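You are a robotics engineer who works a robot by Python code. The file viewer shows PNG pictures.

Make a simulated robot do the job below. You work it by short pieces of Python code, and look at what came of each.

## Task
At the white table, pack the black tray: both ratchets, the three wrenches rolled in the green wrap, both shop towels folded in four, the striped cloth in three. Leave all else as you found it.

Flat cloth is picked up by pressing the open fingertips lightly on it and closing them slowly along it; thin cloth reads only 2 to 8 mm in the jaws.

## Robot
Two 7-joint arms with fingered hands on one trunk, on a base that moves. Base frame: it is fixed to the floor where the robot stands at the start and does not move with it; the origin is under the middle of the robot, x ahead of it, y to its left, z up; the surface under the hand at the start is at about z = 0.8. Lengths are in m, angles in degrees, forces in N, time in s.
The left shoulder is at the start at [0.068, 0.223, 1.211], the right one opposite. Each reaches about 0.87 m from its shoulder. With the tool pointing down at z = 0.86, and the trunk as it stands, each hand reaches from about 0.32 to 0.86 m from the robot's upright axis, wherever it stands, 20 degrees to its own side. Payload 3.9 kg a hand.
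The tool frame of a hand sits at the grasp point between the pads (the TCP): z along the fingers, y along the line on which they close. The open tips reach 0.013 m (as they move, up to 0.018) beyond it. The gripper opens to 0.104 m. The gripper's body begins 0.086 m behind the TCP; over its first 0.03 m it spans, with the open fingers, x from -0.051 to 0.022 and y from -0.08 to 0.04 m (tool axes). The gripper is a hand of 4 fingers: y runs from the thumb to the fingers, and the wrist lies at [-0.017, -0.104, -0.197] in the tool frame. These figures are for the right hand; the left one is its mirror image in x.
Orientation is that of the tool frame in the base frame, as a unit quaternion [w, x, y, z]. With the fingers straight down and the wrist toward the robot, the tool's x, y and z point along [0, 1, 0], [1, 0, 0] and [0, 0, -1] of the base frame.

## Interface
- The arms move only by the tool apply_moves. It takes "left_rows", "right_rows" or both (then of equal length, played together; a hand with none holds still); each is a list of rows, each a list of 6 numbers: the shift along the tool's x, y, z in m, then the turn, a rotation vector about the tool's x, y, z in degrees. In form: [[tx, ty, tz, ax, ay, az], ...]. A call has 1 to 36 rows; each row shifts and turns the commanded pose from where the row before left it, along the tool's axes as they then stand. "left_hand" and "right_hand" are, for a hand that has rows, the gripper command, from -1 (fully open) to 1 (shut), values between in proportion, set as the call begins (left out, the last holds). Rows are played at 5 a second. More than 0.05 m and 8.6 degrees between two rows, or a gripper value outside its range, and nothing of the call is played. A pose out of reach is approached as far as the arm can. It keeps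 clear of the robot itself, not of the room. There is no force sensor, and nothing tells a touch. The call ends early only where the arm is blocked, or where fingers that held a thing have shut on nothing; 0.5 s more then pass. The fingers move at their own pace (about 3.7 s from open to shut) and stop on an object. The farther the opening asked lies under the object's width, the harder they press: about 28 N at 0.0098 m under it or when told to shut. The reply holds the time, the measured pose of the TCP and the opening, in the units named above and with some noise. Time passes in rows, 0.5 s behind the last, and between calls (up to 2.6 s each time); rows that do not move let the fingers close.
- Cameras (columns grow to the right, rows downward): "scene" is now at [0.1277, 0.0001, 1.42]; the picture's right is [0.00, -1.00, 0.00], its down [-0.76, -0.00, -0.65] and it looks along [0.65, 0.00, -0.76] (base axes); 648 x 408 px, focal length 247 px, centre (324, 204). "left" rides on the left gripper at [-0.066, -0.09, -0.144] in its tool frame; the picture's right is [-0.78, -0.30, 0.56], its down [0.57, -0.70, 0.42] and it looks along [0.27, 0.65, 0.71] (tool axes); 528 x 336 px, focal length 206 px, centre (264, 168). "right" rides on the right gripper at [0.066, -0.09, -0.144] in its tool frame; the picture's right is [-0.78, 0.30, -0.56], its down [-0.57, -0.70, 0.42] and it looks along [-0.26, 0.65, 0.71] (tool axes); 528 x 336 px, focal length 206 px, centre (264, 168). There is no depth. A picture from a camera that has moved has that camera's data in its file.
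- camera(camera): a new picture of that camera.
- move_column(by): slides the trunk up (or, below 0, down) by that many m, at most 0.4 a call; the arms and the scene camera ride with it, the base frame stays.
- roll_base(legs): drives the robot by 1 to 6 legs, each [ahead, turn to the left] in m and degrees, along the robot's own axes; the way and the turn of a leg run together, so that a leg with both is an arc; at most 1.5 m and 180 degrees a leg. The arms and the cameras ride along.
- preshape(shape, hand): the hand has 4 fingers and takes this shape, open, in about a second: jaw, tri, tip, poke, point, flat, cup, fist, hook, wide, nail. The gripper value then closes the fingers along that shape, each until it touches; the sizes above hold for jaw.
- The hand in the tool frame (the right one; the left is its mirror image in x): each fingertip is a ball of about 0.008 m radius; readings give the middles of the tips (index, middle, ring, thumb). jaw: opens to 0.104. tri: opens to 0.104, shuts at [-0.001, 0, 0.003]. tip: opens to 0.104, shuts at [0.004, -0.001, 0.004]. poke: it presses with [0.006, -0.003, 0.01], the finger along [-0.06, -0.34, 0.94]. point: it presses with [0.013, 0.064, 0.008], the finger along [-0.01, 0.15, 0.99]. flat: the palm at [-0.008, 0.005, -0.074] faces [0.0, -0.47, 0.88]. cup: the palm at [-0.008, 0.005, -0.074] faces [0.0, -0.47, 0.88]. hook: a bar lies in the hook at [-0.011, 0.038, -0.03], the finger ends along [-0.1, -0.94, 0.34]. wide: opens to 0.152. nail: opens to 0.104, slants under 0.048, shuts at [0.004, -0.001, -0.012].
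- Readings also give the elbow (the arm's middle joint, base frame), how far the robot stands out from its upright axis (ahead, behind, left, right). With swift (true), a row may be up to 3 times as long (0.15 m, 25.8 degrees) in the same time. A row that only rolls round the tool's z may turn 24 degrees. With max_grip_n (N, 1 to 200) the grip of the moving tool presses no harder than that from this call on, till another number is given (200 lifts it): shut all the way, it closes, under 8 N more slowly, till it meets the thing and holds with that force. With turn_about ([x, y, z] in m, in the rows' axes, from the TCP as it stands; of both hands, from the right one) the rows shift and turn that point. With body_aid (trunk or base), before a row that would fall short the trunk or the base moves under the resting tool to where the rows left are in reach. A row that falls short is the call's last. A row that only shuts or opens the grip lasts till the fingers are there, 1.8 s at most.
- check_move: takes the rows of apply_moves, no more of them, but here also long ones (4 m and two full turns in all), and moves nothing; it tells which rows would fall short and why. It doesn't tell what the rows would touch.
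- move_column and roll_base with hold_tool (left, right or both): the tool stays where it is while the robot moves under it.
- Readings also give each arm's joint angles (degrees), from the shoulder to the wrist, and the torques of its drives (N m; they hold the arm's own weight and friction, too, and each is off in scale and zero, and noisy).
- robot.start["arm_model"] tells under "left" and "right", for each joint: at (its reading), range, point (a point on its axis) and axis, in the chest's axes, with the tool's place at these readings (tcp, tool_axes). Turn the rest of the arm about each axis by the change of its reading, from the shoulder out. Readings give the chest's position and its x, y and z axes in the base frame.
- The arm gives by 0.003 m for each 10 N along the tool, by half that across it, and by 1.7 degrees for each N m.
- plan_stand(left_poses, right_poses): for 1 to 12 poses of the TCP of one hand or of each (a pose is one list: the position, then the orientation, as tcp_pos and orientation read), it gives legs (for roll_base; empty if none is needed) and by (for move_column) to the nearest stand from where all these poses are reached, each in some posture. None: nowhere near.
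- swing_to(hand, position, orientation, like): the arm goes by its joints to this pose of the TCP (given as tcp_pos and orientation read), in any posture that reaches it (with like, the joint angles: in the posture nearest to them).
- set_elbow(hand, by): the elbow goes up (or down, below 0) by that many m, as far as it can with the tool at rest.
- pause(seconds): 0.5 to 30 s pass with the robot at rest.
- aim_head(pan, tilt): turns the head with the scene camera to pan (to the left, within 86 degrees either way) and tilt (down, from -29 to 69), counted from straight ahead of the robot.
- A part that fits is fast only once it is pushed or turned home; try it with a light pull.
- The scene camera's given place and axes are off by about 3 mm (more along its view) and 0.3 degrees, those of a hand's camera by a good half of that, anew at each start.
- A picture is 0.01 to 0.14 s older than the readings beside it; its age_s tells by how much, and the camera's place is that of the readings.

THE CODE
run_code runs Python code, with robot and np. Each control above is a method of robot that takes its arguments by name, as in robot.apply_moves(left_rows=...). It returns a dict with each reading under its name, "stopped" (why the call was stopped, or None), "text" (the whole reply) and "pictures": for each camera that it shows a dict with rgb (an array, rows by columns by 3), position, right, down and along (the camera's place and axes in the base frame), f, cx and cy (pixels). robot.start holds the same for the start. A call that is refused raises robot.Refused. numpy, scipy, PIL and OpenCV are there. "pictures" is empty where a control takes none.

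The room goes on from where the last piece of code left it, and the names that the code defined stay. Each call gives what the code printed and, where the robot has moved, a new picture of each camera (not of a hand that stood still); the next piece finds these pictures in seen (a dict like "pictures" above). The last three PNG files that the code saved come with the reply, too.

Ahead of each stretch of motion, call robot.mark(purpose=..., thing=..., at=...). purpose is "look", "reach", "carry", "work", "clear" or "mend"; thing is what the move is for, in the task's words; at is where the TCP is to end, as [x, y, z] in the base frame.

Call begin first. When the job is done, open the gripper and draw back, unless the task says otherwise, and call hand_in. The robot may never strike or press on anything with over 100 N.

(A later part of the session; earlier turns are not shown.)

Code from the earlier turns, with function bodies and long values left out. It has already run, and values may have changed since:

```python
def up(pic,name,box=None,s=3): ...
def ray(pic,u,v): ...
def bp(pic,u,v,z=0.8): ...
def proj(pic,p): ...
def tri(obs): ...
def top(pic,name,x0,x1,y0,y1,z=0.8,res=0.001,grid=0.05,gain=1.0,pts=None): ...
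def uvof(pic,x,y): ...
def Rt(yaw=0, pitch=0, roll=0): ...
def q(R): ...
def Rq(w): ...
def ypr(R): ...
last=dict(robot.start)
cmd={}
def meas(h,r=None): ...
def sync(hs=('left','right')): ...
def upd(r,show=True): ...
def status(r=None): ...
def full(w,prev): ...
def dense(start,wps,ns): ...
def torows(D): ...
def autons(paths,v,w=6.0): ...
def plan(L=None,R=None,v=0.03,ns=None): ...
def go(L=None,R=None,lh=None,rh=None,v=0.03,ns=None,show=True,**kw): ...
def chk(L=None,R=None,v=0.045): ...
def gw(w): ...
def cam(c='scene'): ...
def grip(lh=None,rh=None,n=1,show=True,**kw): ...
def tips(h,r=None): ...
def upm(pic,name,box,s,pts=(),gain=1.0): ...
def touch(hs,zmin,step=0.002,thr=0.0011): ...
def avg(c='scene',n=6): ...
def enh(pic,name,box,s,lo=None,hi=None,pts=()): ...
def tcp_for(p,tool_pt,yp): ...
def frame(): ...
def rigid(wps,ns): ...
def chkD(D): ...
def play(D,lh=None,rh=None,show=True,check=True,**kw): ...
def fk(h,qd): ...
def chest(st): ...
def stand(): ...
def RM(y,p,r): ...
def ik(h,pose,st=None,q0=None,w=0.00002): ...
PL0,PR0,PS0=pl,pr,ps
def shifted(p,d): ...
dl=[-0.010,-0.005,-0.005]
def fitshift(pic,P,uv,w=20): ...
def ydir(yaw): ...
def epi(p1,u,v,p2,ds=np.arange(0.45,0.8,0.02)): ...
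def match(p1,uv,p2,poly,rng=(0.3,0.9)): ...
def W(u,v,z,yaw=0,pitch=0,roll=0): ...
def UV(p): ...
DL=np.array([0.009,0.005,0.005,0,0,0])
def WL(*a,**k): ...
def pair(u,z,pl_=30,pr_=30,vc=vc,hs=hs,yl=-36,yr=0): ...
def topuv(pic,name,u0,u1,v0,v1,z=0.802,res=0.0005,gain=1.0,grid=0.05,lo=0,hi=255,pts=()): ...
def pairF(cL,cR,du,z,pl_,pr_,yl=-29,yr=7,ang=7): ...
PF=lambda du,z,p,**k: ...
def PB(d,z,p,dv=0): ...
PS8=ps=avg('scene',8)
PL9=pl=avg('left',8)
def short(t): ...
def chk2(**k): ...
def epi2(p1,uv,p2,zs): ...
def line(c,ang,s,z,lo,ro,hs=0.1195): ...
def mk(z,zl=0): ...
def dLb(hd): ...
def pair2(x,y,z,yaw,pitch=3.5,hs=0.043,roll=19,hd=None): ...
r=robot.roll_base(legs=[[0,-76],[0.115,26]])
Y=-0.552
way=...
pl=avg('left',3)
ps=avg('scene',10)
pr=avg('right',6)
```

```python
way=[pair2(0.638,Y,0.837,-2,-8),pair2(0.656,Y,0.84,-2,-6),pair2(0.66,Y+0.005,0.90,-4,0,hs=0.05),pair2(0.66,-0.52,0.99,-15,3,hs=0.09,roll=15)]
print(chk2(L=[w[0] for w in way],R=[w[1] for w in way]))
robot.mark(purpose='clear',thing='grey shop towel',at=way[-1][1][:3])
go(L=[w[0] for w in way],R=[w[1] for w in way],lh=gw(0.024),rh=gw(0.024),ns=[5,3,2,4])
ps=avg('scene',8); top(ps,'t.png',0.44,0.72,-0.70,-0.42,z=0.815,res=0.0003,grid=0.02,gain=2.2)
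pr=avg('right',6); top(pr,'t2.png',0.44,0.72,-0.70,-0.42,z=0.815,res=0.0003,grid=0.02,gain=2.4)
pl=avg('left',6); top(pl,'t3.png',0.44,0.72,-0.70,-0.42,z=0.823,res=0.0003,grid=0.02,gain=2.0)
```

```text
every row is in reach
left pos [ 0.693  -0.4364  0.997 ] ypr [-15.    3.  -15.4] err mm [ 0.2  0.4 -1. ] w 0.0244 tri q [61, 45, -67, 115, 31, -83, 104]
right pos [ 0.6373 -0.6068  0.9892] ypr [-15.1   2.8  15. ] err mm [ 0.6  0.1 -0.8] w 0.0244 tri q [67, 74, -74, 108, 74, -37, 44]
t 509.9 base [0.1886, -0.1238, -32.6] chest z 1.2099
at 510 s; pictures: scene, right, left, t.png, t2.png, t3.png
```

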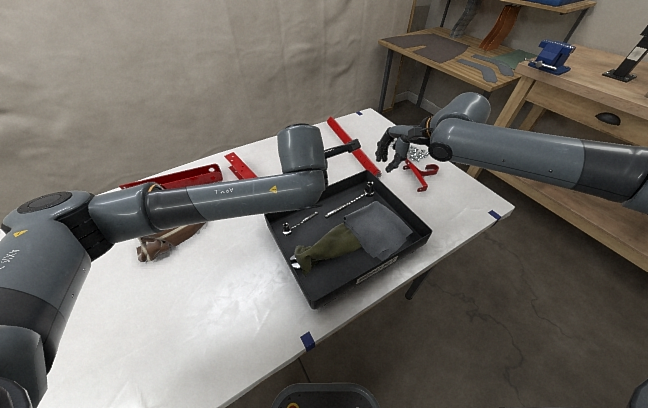

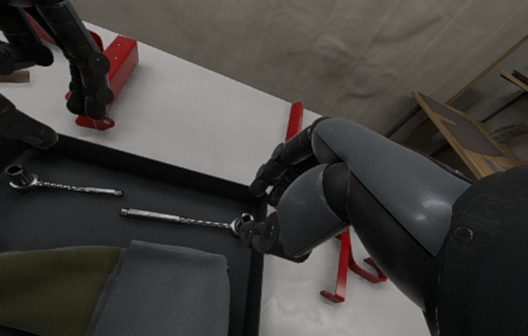

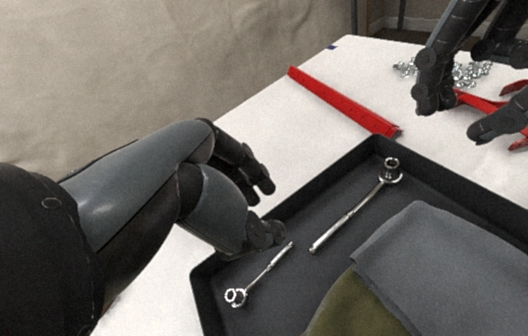

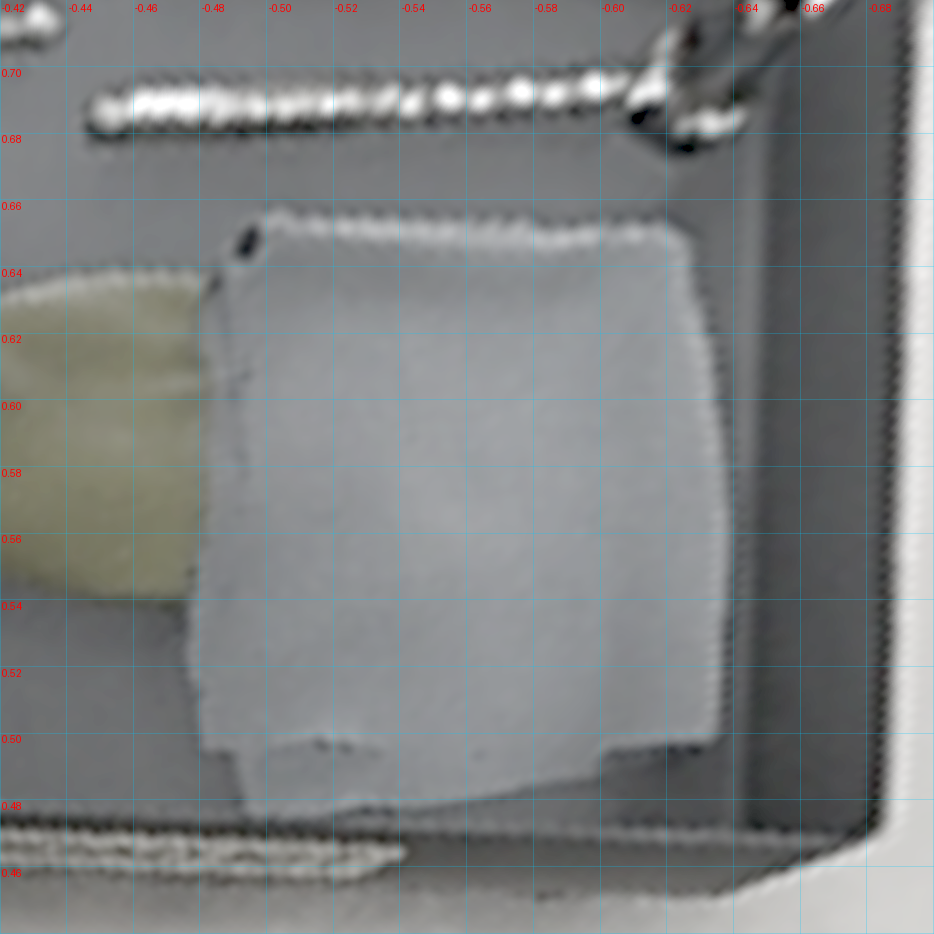

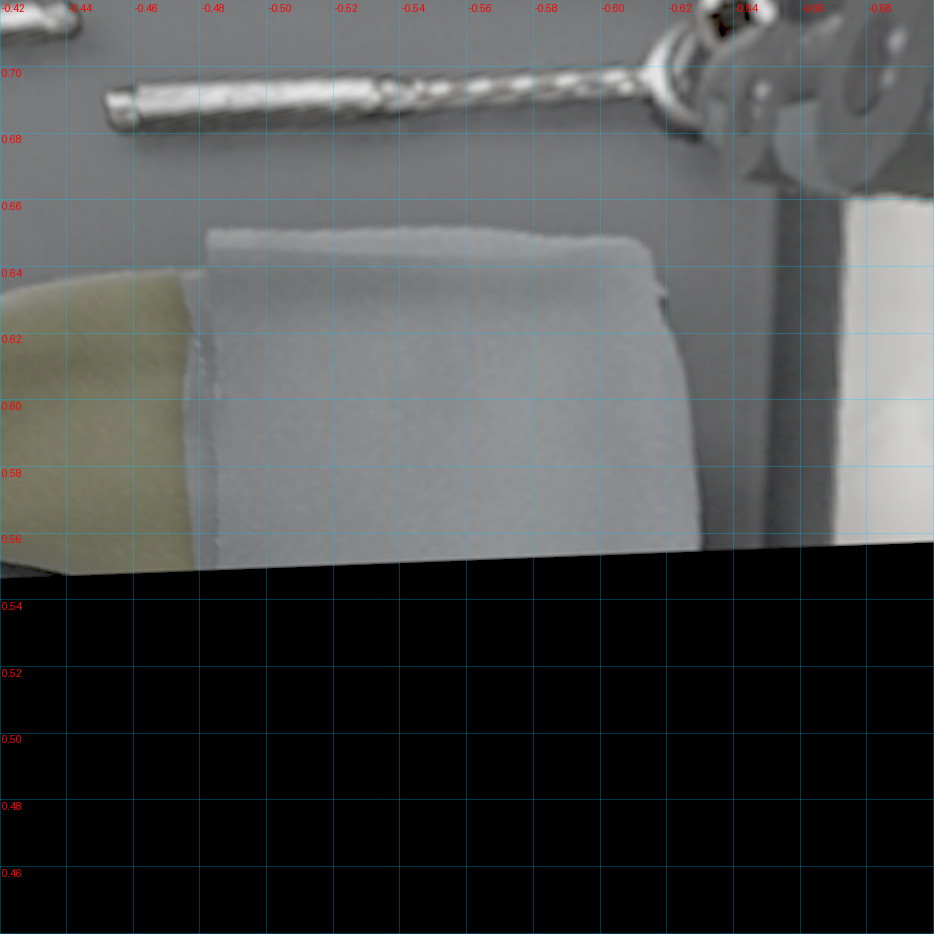

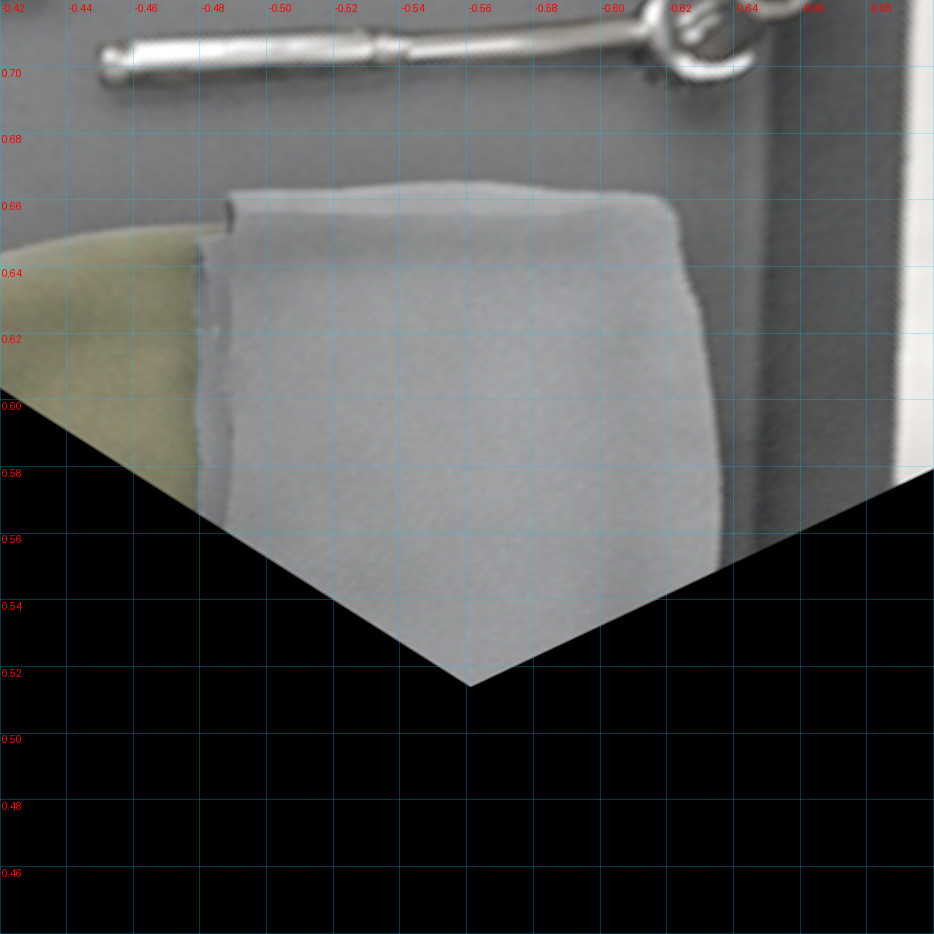

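```python
robot.mark(purpose='reach',thing='blue shop towel',at=[0.62,0.25,0.99])
r=robot.roll_base(legs=[[-0.12,-25],[0,75]]); upd(r,False); sync(); status(); print(r['stopped'])
b=last['robot x, y, heading']; O=np.array(b[:2]); PH=b[2]
ps=avg('scene',8); PS13=ps; enh(ps,'s1.png',(180,170,260,260),11,lo=0,hi=230)
print(last['left_elbow'],last['right_elbow'])
```

```text
left pos [0.6739 0.1305 0.9975] ypr [ 33.2   2.9 -14.9] err mm [0. 0. 0.] w 0.0244 tri q [62, 45, -67, 115, 32, -83, 104]
right pos [ 0.7634 -0.0242  0.9893] ypr [33.2  3.  15.1] err mm [0. 0. 0.] w 0.0244 tri q [67, 74, -73, 108, 74, -37, 44]
t 514.9 base [0.1045, -0.0388, 15.7] chest z 1.2099
None
[0.3241, 0.3972, 1.14] [0.476, -0.405, 1.2261]
at 515 s; pictures: scene, right, left, s1.png
```

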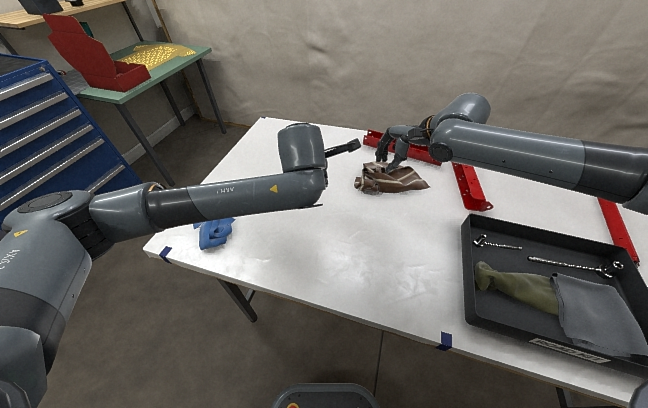

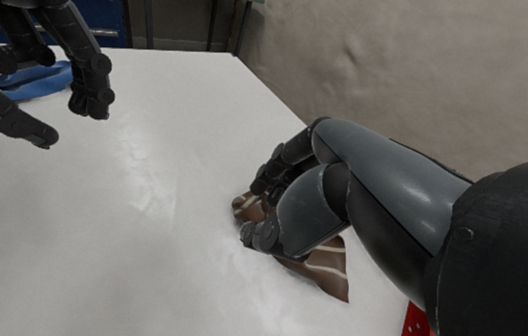

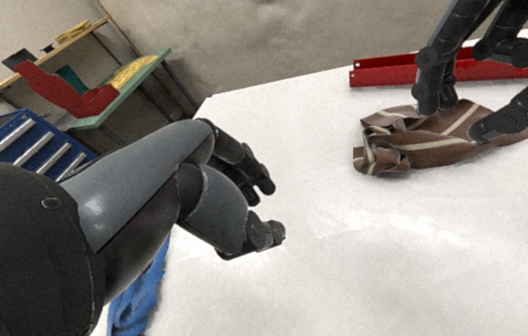

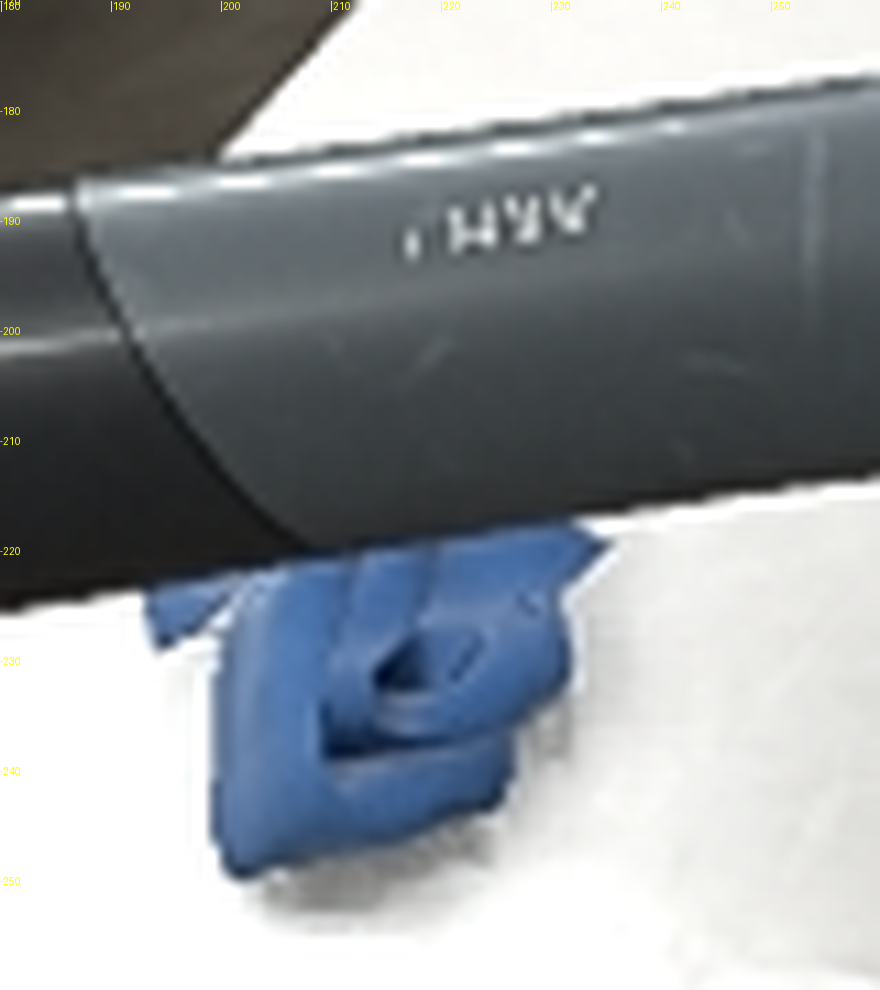

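```python
status()
p=cam('scene')
```

```text
left pos [0.6739 0.1305 0.9975] ypr [ 33.2   2.9 -14.9] err mm [0. 0. 0.] w 0.0244 tri q [62, 45, -67, 115, 32, -83, 104]
right pos [ 0.7634 -0.0242  0.9893] ypr [33.2  3.  15.1] err mm [0. 0. 0.] w 0.0244 tri q [67, 74, -73, 108, 74, -37, 44]
t 514.9 base [0.1045, -0.0388, 15.7] chest z 1.2099
at 515 s; pictures: none, as the robot has not moved
```

```python
p=avg('scene',4); upm(p,'/tmp/a.png',(0,0,648,408),2)
print(DL,dl,O,PH)
```

```text
[0.009 0.005 0.005 0.    0.    0.   ] [-0.01, -0.005, -0.005] [ 0.1045 -0.0388] 15.7
at 515 s; pictures: a.png
```

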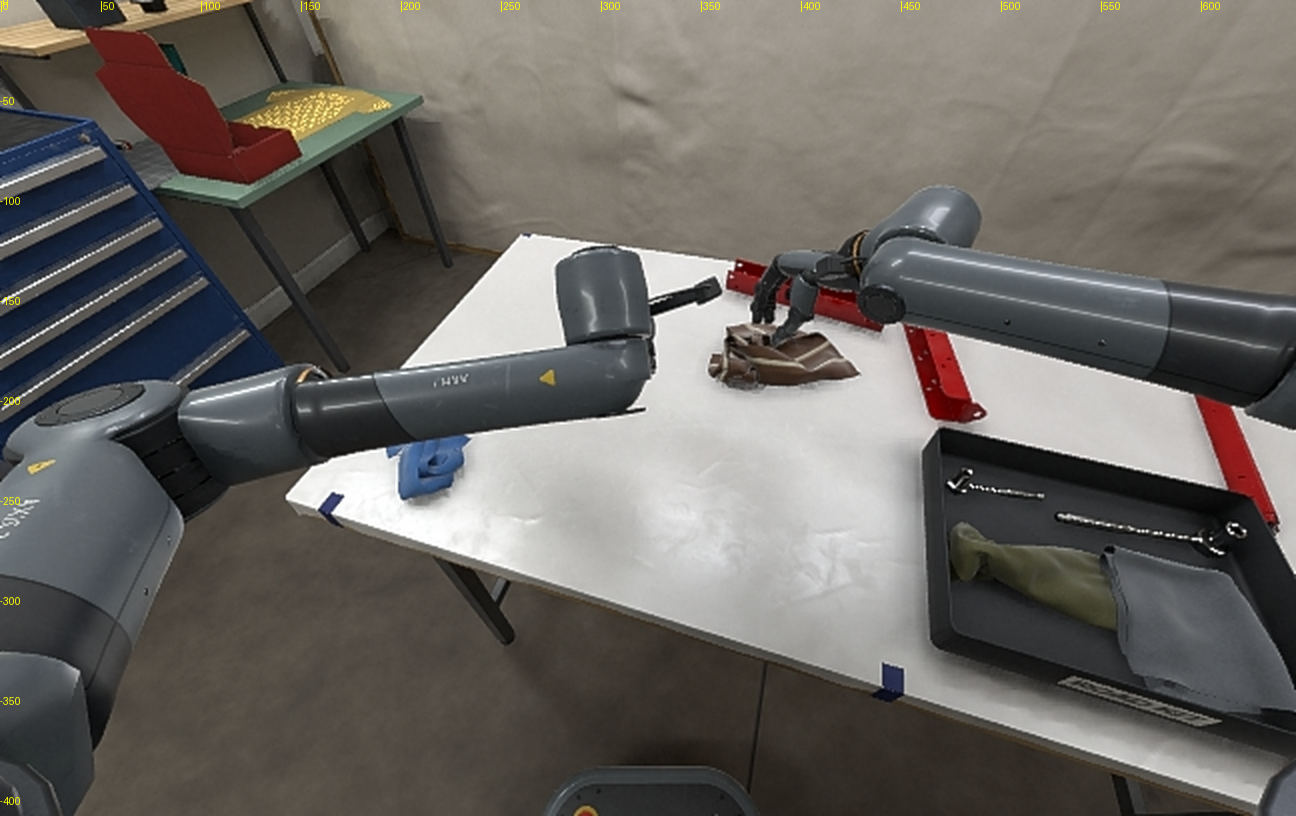

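```python
for k,v in list(globals().items()):
    if isinstance(v,dict) and 'rgb' in v and 'position' in v:
        uv=proj(v,np.array([0.6,0.47,0.81])); H,Wd=np.array(v['rgb']).shape[:2]
        dep=(np.array([0.6,0.47,0.81])-np.array(v['position']))@np.array(v['along'])
        if dep>0 and 0<uv[0]<Wd and 0<uv[1]<H: print(k,Wd,np.round(v['position'],2),np.round(uv),round(dep,2))
```

```text
S 648 [ 0.22 -0.14  1.42] [115. 238.] 0.72
S1 648 [ 0.34 -0.14  1.42] [ 89. 278.] 0.64
S2 648 [ 0.34 -0.14  1.42] [ 89. 278.] 0.64
HL 528 [ 0.39 -0.03  0.98] [ 73. 296.] 0.38
HL0 528 [0.42 0.06 1.1 ] [166. 276.] 0.44
Sa 648 [ 0.22 -0.14  1.42] [115. 238.] 0.72
Sb 648 [ 0.22 -0.14  1.42] [115. 238.] 0.72
p 648 [ 0.23 -0.    1.42] [211. 212.] 0.78
ps 648 [ 0.23 -0.    1.42] [211. 212.] 0.78
PL0 528 [0.44 0.37 1.14] [315. 193.] 0.37
PR0 528 [0.51 0.08 1.13] [147.  57.] 0.4
PS0 648 [0.25 0.   1.42] [213. 217.] 0.77
PS1 648 [0.25 0.   1.42] [213. 217.] 0.77
PS5 648 [ 0.23 -0.    1.42] [214. 212.] 0.78
PR5 528 [ 0.47 -0.07  1.07] [ 1. 58.] 0.36
PS6 648 [ 0.23 -0.    1.42] [214. 212.] 0.78
PS7 648 [ 0.23 -0.    1.42] [214. 212.] 0.78
PL7 528 [0.36 0.19 1.03] [187. 266.] 0.37
PS8 648 [ 0.23 -0.    1.42] [214. 212.] 0.78
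S8 648 [0.23 0.   1.43] [215. 215.] 0.78
PL9 528 [0.46 0.16 1.07] [118. 129.] 0.35
PS9 648 [ 0.23 -0.    1.42] [214. 212.] 0.78
S9 648 [0.24 0.   1.43] [215. 215.] 0.78
PS10 648 [ 0.23 -0.    1.42] [214. 211.] 0.78
PR10 528 [ 0.61 -0.11  1.14] [ 60. 224.] 0.47
PS11 648 [ 0.23 -0.    1.42] [214. 212.] 0.78
PR11 528 [ 0.68 -0.06  1.08] [208. 215.] 0.57
PS13 648 [ 0.23 -0.    1.42] [211. 212.] 0.78
at 515 s; pictures: none, as the robot has not moved
```

```python
upm(PL0,'/tmp/a.png',(220,110,420,290),5,gain=1.3)
upm(PS8,'/tmp/b.png',(175,180,255,260),11,gain=1.3)
upm(PL9,'/tmp/c.png',(30,70,200,210),6,gain=1.3)
```

```text
at 515 s; pictures: a.png, b.png, c.png
```

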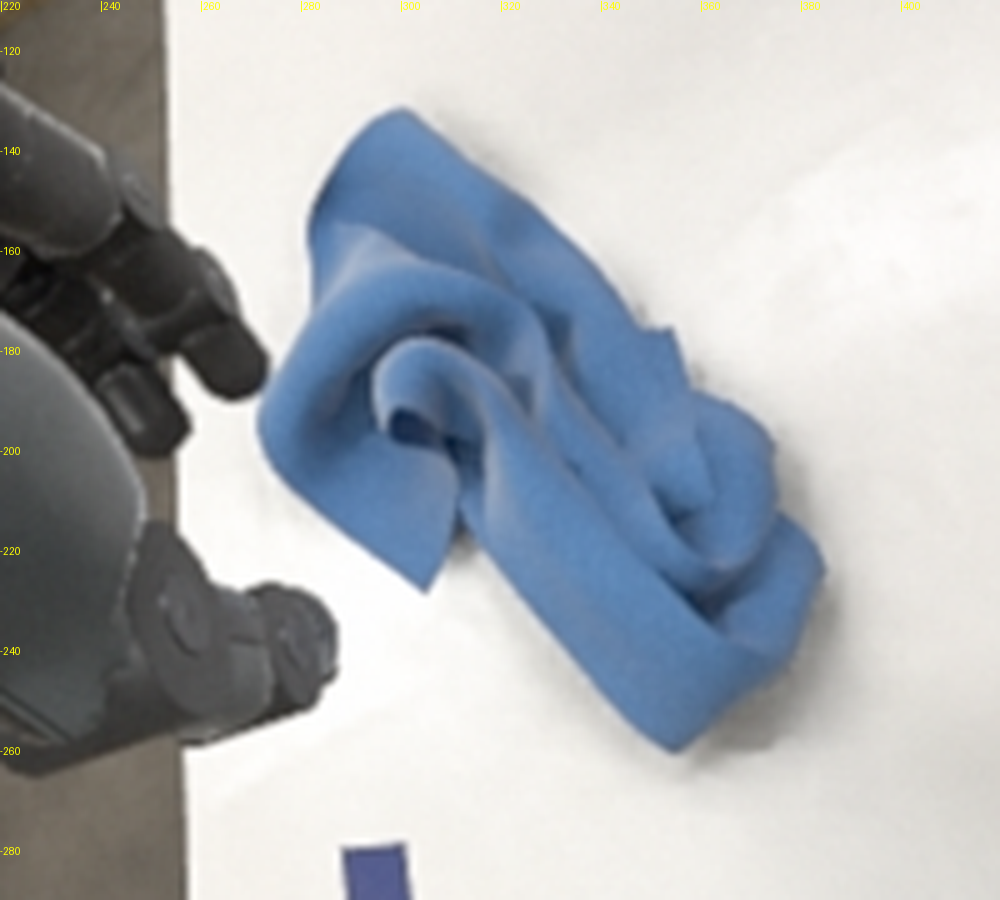

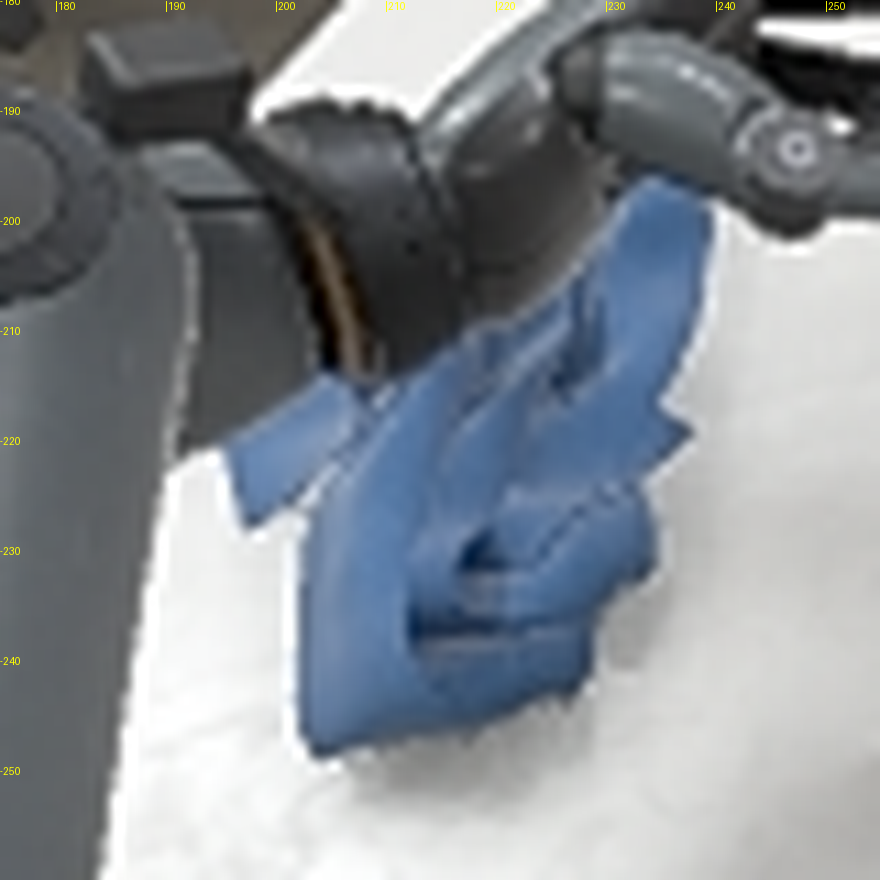

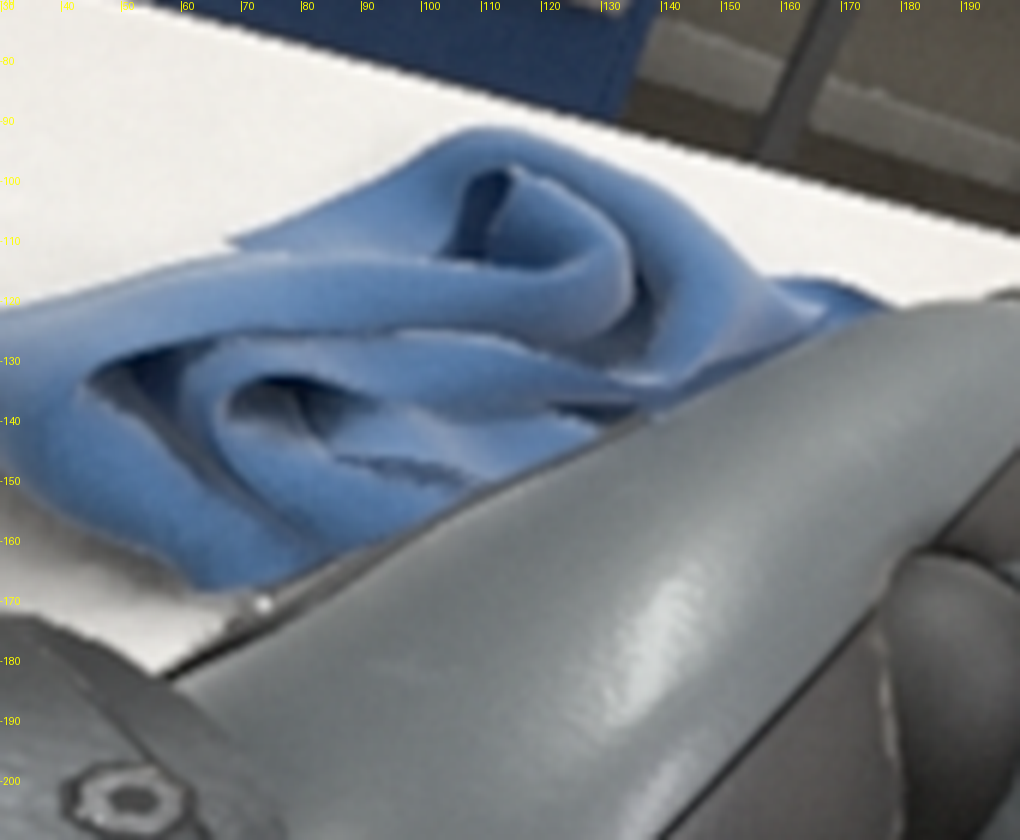

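```python
top(PL0,'/tmp/a.png',0.44,0.76,0.34,0.62,z=0.808,res=0.0004,gain=1.3)
p=avg('scene',4)
top(p,'/tmp/b.png',0.44,0.76,0.34,0.62,z=0.802,res=0.0004,gain=1.3)
print(bp(PL0,305,228,0.808),bp(PS8,197.3,228,0.802), bp(PL9,67,110,0.808))
print(tri([(PL0,305,228),(PL9,67,110)]), tri([(shifted(PL0,dl),305,228),(PS8,197.3,228)]))
```

```text
[0.5455 0.5014 0.808 ] [0.534  0.4897 0.802 ] [0.542  0.5018 0.808 ]
(array([0.5433, 0.5007, 0.8093]), [array([0.3, 1. ]), array([1.5, 0. ])]) (array([0.5415, 0.5031, 0.7856]), [array([ 0.1, -0.4]), array([-0.2,  0.1])])
at 515 s; pictures: a.png, b.png
```

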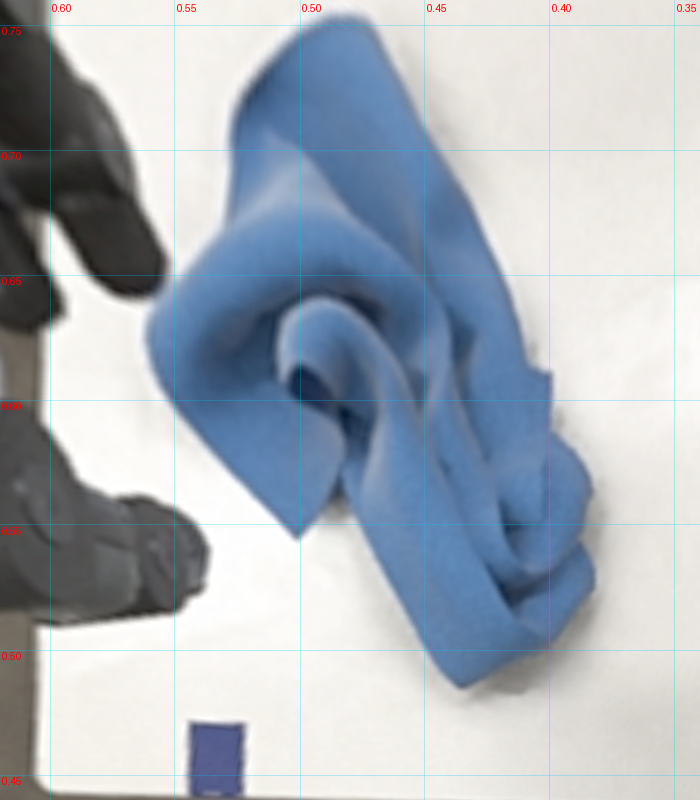

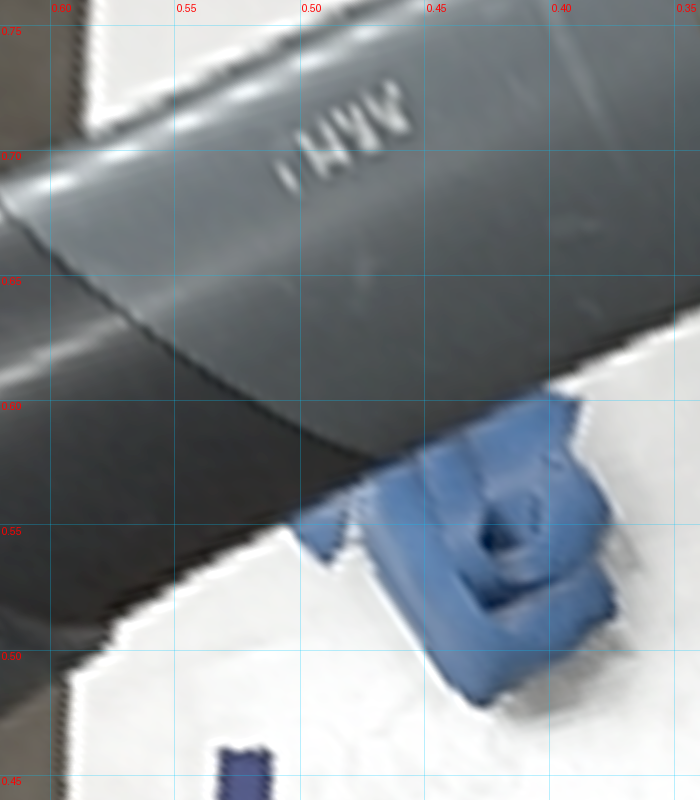

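```python
tgt=[0.562,0.509,0.865,22,0,0]
path=[[0.60,0.38,0.95,26,1,-5],tgt]
print(chk2(L=path))
robot.mark(purpose='reach',thing='blue shop towel, free corner',at=[0.565,0.51,0.82])
r=go(L=path,lh=gw(0.03),v=0.04)
print(last['left_elbow'] if 'left_elbow' in last else [k for k in last])
BL0=avg('left',3); BS0=avg('scene',3)
t=tips('left'); g=t.copy(); g[:,2]=0.812
print(np.round(t,3))
upm(BL0,'/tmp/a.png',(60,60,400,336),3,pts=list(g),gain=1.3)
top(BL0,'/tmp/b.png',0.50,0.68,0.42,0.60,z=0.811,res=0.0002,gain=1.3,grid=0.02,pts=list(g))
```

```text
every row is in reach
left pos [0.562  0.5099 0.8645] ypr [22.2 -0.1 -0.3] err mm [ 0.   0.9 -0.5] w 0.0288 tri q [37, 86, -65, 105, 44, -36, 62]
right pos [ 0.7635 -0.0237  0.9892] ypr [33.2  3.  15.1] err mm [ 0.1  0.5 -0.1] w 0.0244 tri q [67, 74, -73, 108, 74, -37, 43]
t 517.6 base [0.1045, -0.0388, 15.7] chest z 1.2095
[0.134, 0.4879, 1.1959]
[[0.586 0.51  0.861]
 [0.579 0.528 0.861]
 [0.544 0.535 0.918]
 [0.54  0.502 0.861]]
at 518 s; pictures: scene, left, a.png, b.png
```

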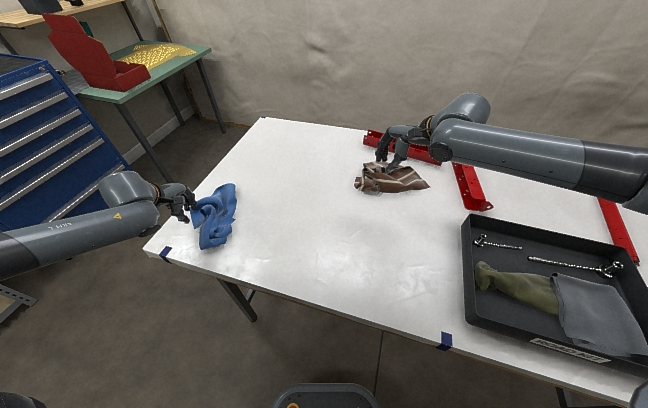

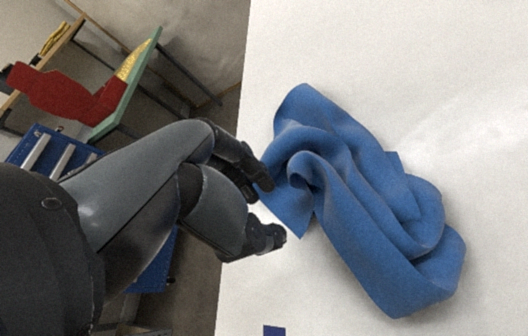

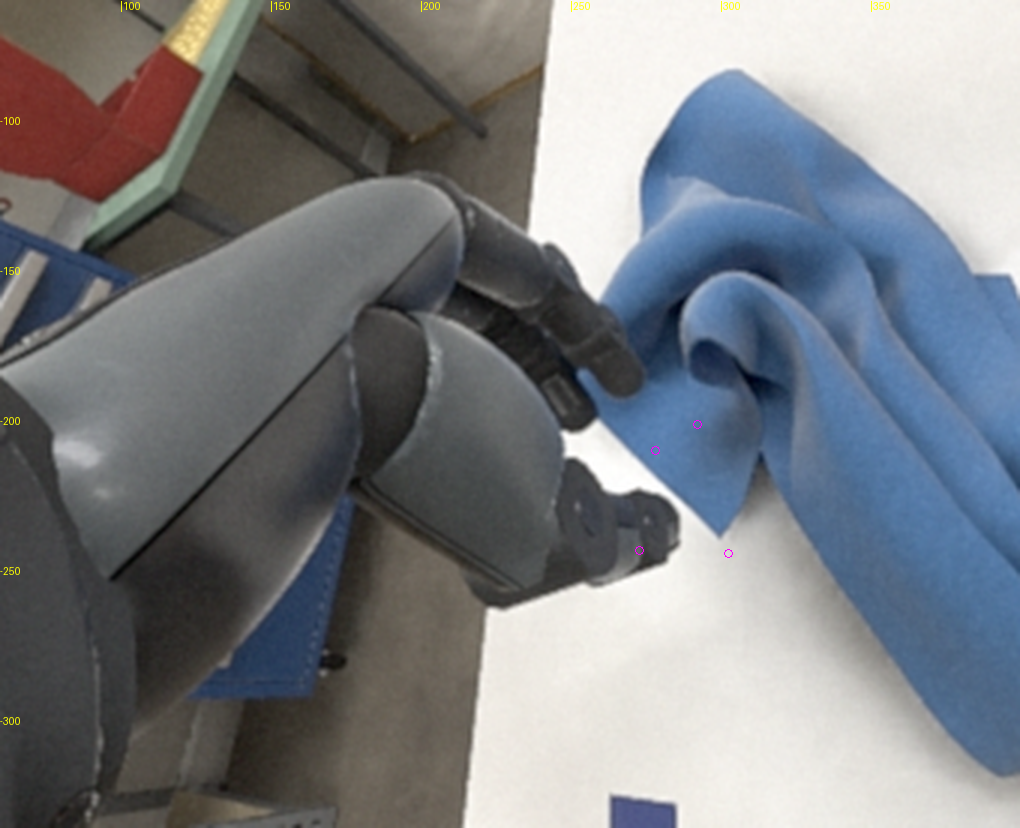

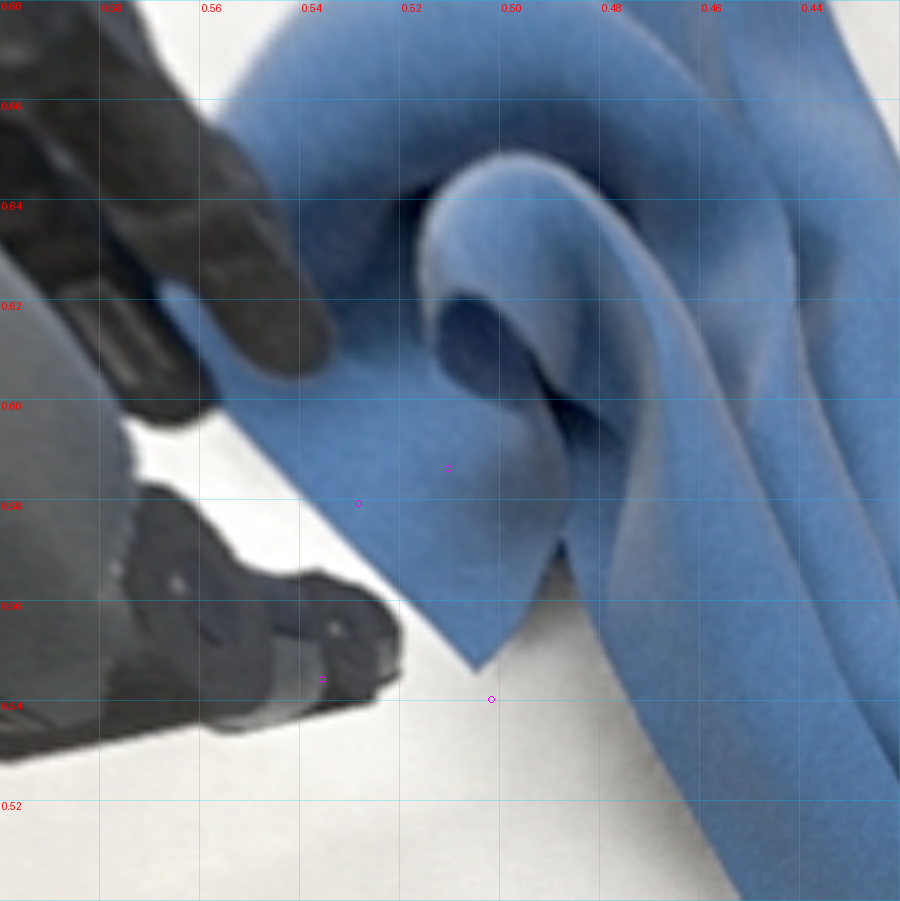

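```python
r=go(L=[[0.5705,0.5135,0.845,24,0,0],[0.571,0.514,0.826,24,0,0]],v=0.015,show=False)
touch(['left'],0.812)
status()
BL1=avg('left',3); t=tips('left'); print(np.round(t,3))
upm(BL1,'/tmp/a.png',(180,100,380,290),5,gain=1.3)
```

```text
left cmd z 0.8240 err 0.5 mm
left cmd z 0.8220 err 1.7 mm
left pos [0.5715 0.5155 0.8237] ypr [23.9 -0.   0.3] err mm [0.5 1.5 1.7] w 0.0291 tri q [36, 79, -67, 98, 39, -35, 65]
right pos [ 0.7634 -0.024   0.9893] ypr [33.2  3.  15.1] err mm [0.  0.2 0. ] w 0.0244 tri q [67, 74, -73, 108, 74, -37, 43]
t 520.6 base [0.1045, -0.0388, 15.7] chest z 1.2089
[[0.595 0.516 0.819]
 [0.588 0.534 0.819]
 [0.553 0.54  0.878]
 [0.55  0.507 0.821]]
at 521 s; pictures: scene, left, a.png
```

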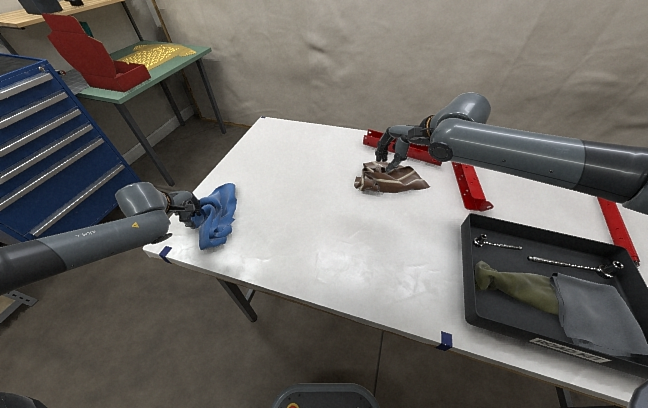

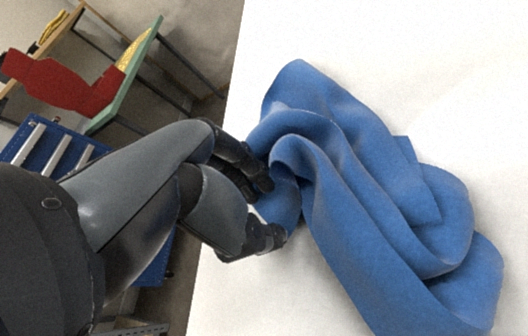

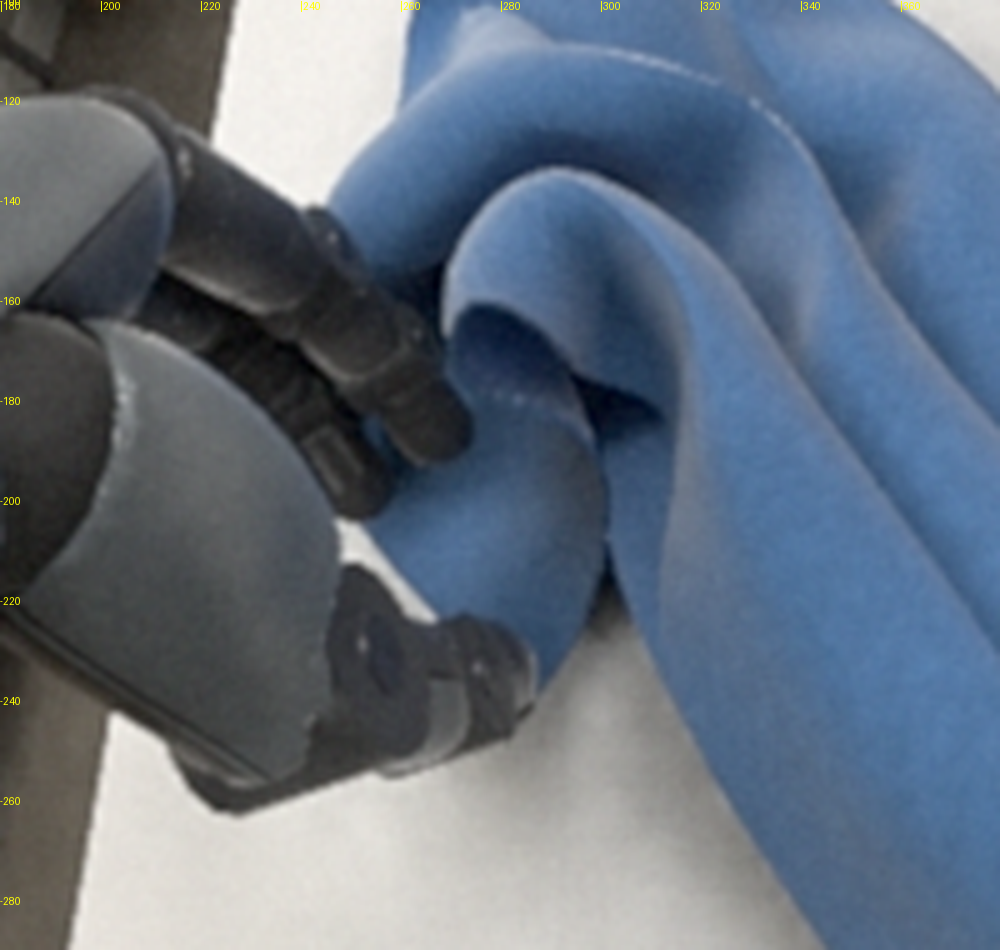

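```python
robot.mark(purpose='work',thing='pinch the corner of the blue shop towel',at=[0.58,0.519,0.823])
e=np.array([np.cos(np.radians(24)),np.sin(np.radians(24))])
c=cmd['left'].copy(); a=c.copy(); a[:2]+=0.010*e; a[2]-=0.0003
r=go(L=[list(a),list(a)],ns=[7,4],lh=1.0,max_grip_n=28)
ft=np.array(last['left_fingertips']); print(ft, ft[0,1]-ft[3,1])
BL2=avg('left',3); upm(BL2,'/tmp/a.png',(180,100,380,290),5,gain=1.3)
```

```text
left pos [0.5799 0.5198 0.8236] ypr [23.9  0.   0.2] err mm [-0.2  1.7  1.9] w 0.0 tri q [38, 78, -67, 95, 40, -35, 64]
right pos [ 0.7632 -0.0241  0.9894] ypr [33.2  3.  15.1] err mm [-0.2  0.1  0.1] w 0.0244 tri q [67, 74, -73, 108, 74, -37, 43]
t 523.3 base [0.1045, -0.0388, 15.7] chest z 1.2089
[[-0.0073  0.0038  0.0039]
 [ 0.0115  0.0002  0.0033]
 [ 0.0298 -0.0059 -0.062 ]
 [ 0.0004 -0.0024  0.003 ]] 0.0062
at 523 s; pictures: scene, left, a.png
```

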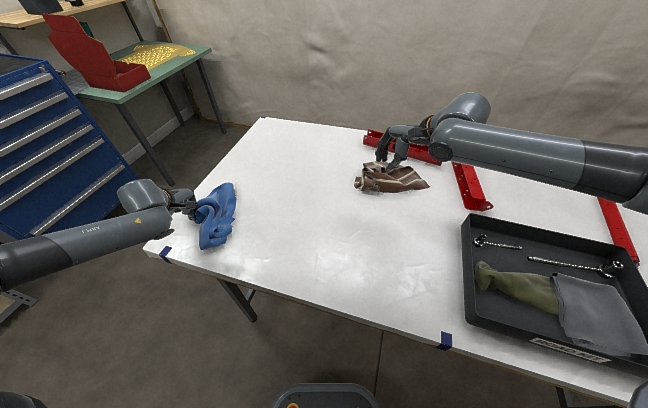

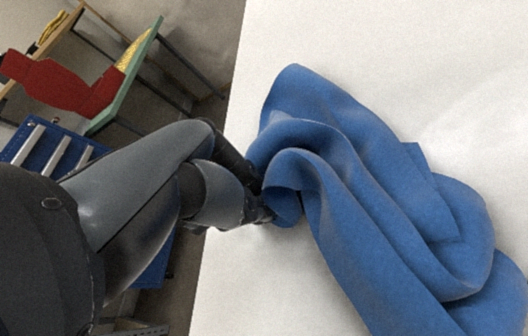

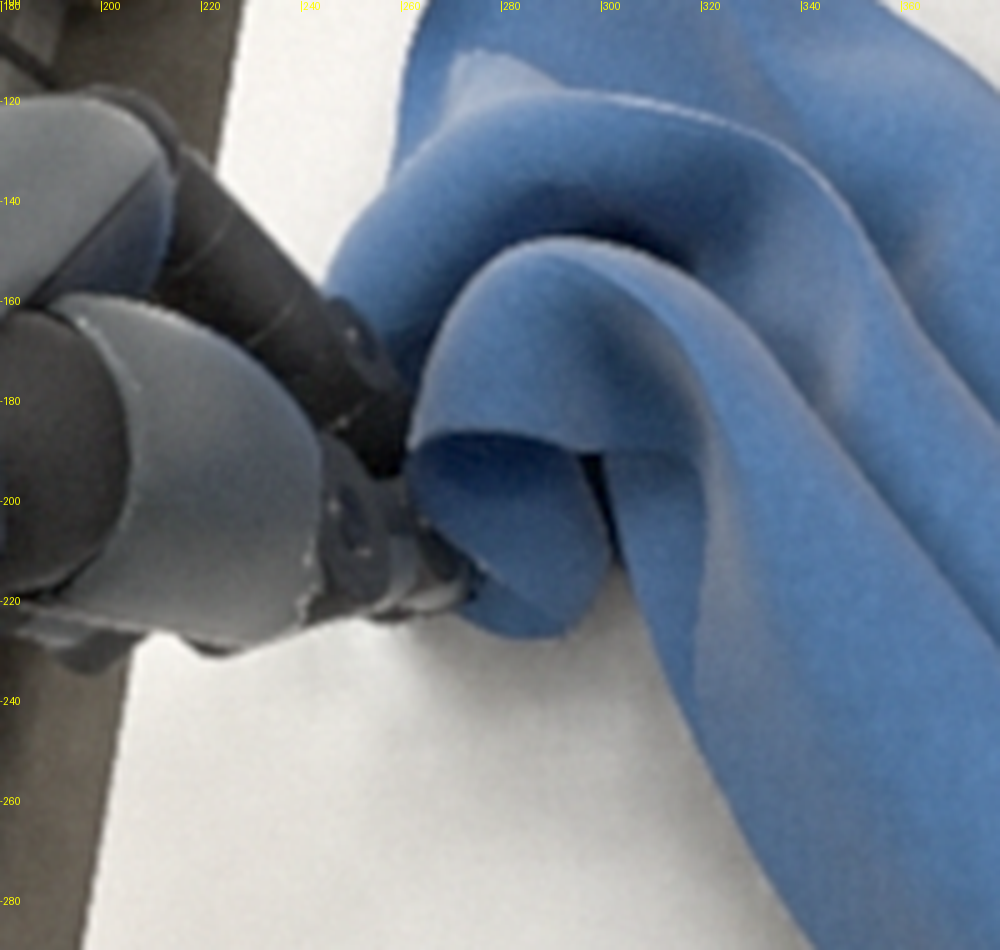

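```python
robot.mark(purpose='carry',thing='blue shop towel, lift by its corner',at=[0.58,0.515,0.865])
a=cmd['left'].copy(); a[2]=0.862; a[1]-=0.005
r=go(L=[list(a)],ns=[5])
ft=np.array(last['left_fingertips']); print(ft, ft[0,1]-ft[3,1])
BL3=avg('left',3); upm(BL3,'/tmp/a.png',(180,100,380,290),5,gain=1.3)
```

```text
left pos [0.5803 0.5143 0.8617] ypr [23.9 -0.1  0.2] err mm [ 0.2  1.2 -0.3] w 0.0 tri q [40, 82, -66, 101, 45, -38, 62]
right pos [ 0.7636 -0.0238  0.9891] ypr [33.2  3.  15.1] err mm [ 0.2  0.4 -0.2] w 0.0244 tri q [67, 74, -73, 108, 74, -37, 43]
t 524.8 base [0.1045, -0.0388, 15.7] chest z 1.2089
[[-0.0073  0.0063  0.0046]
 [ 0.0107  0.0041  0.003 ]
 [ 0.0299 -0.0062 -0.0564]
 [ 0.0005 -0.0059  0.0035]] 0.012199999999999999
at 525 s; pictures: scene, left, a.png
```

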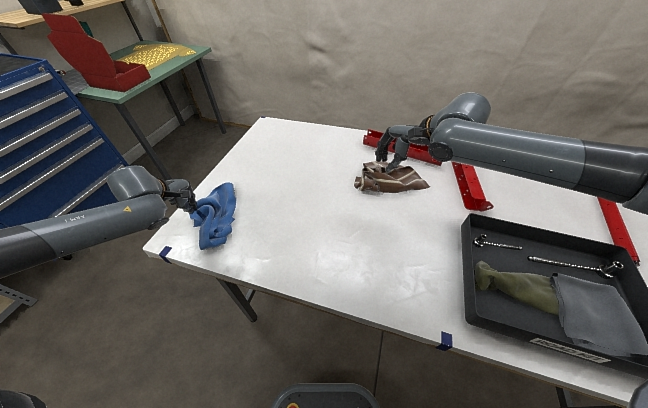

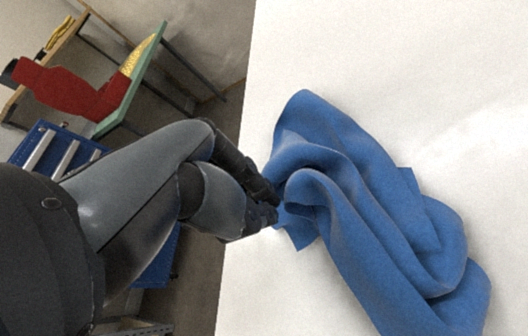

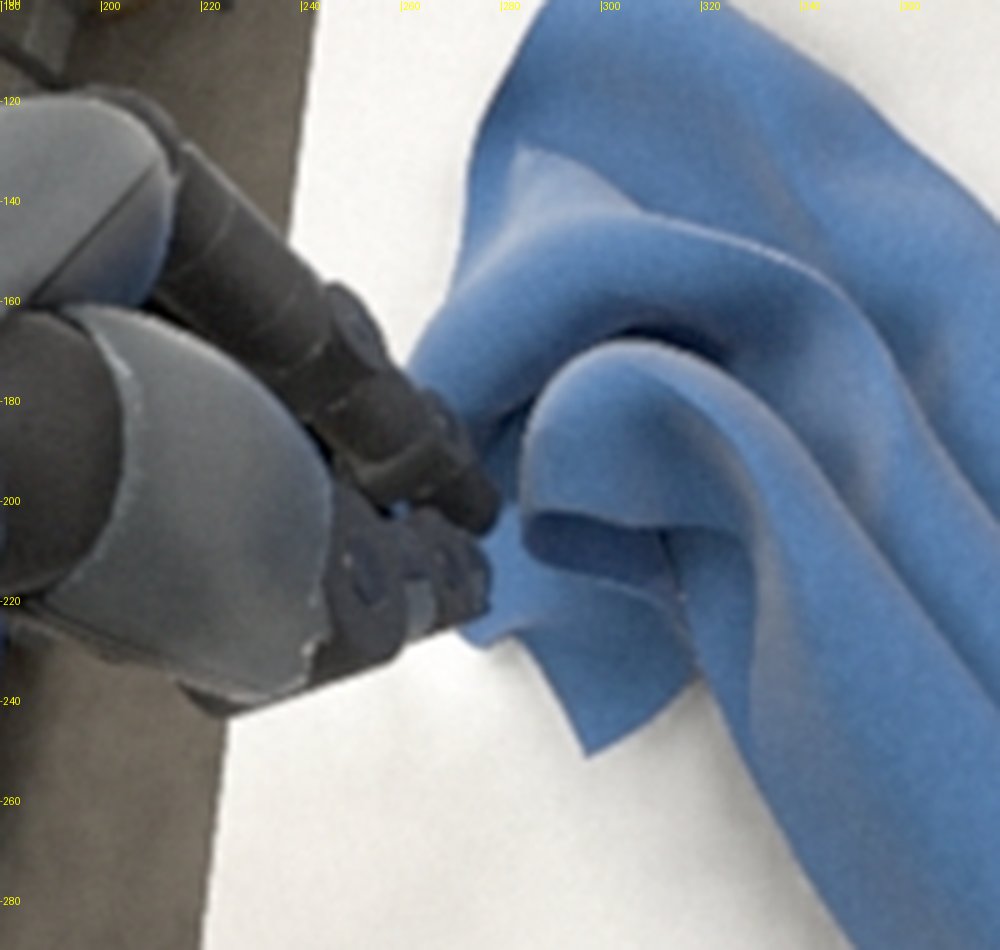

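```python
t=tips('left'); g=t.copy(); g[:,2]=0.812
top(BL3,'/tmp/b.png',0.50,0.68,0.42,0.60,z=0.811,res=0.0002,gain=1.3,grid=0.02,pts=list(g))
BS3=avg('scene',6); upm(BS3,'/tmp/a.png',(170,175,250,255),11,gain=1.3)
```

```text
at 525 s; pictures: b.png, a.png
```

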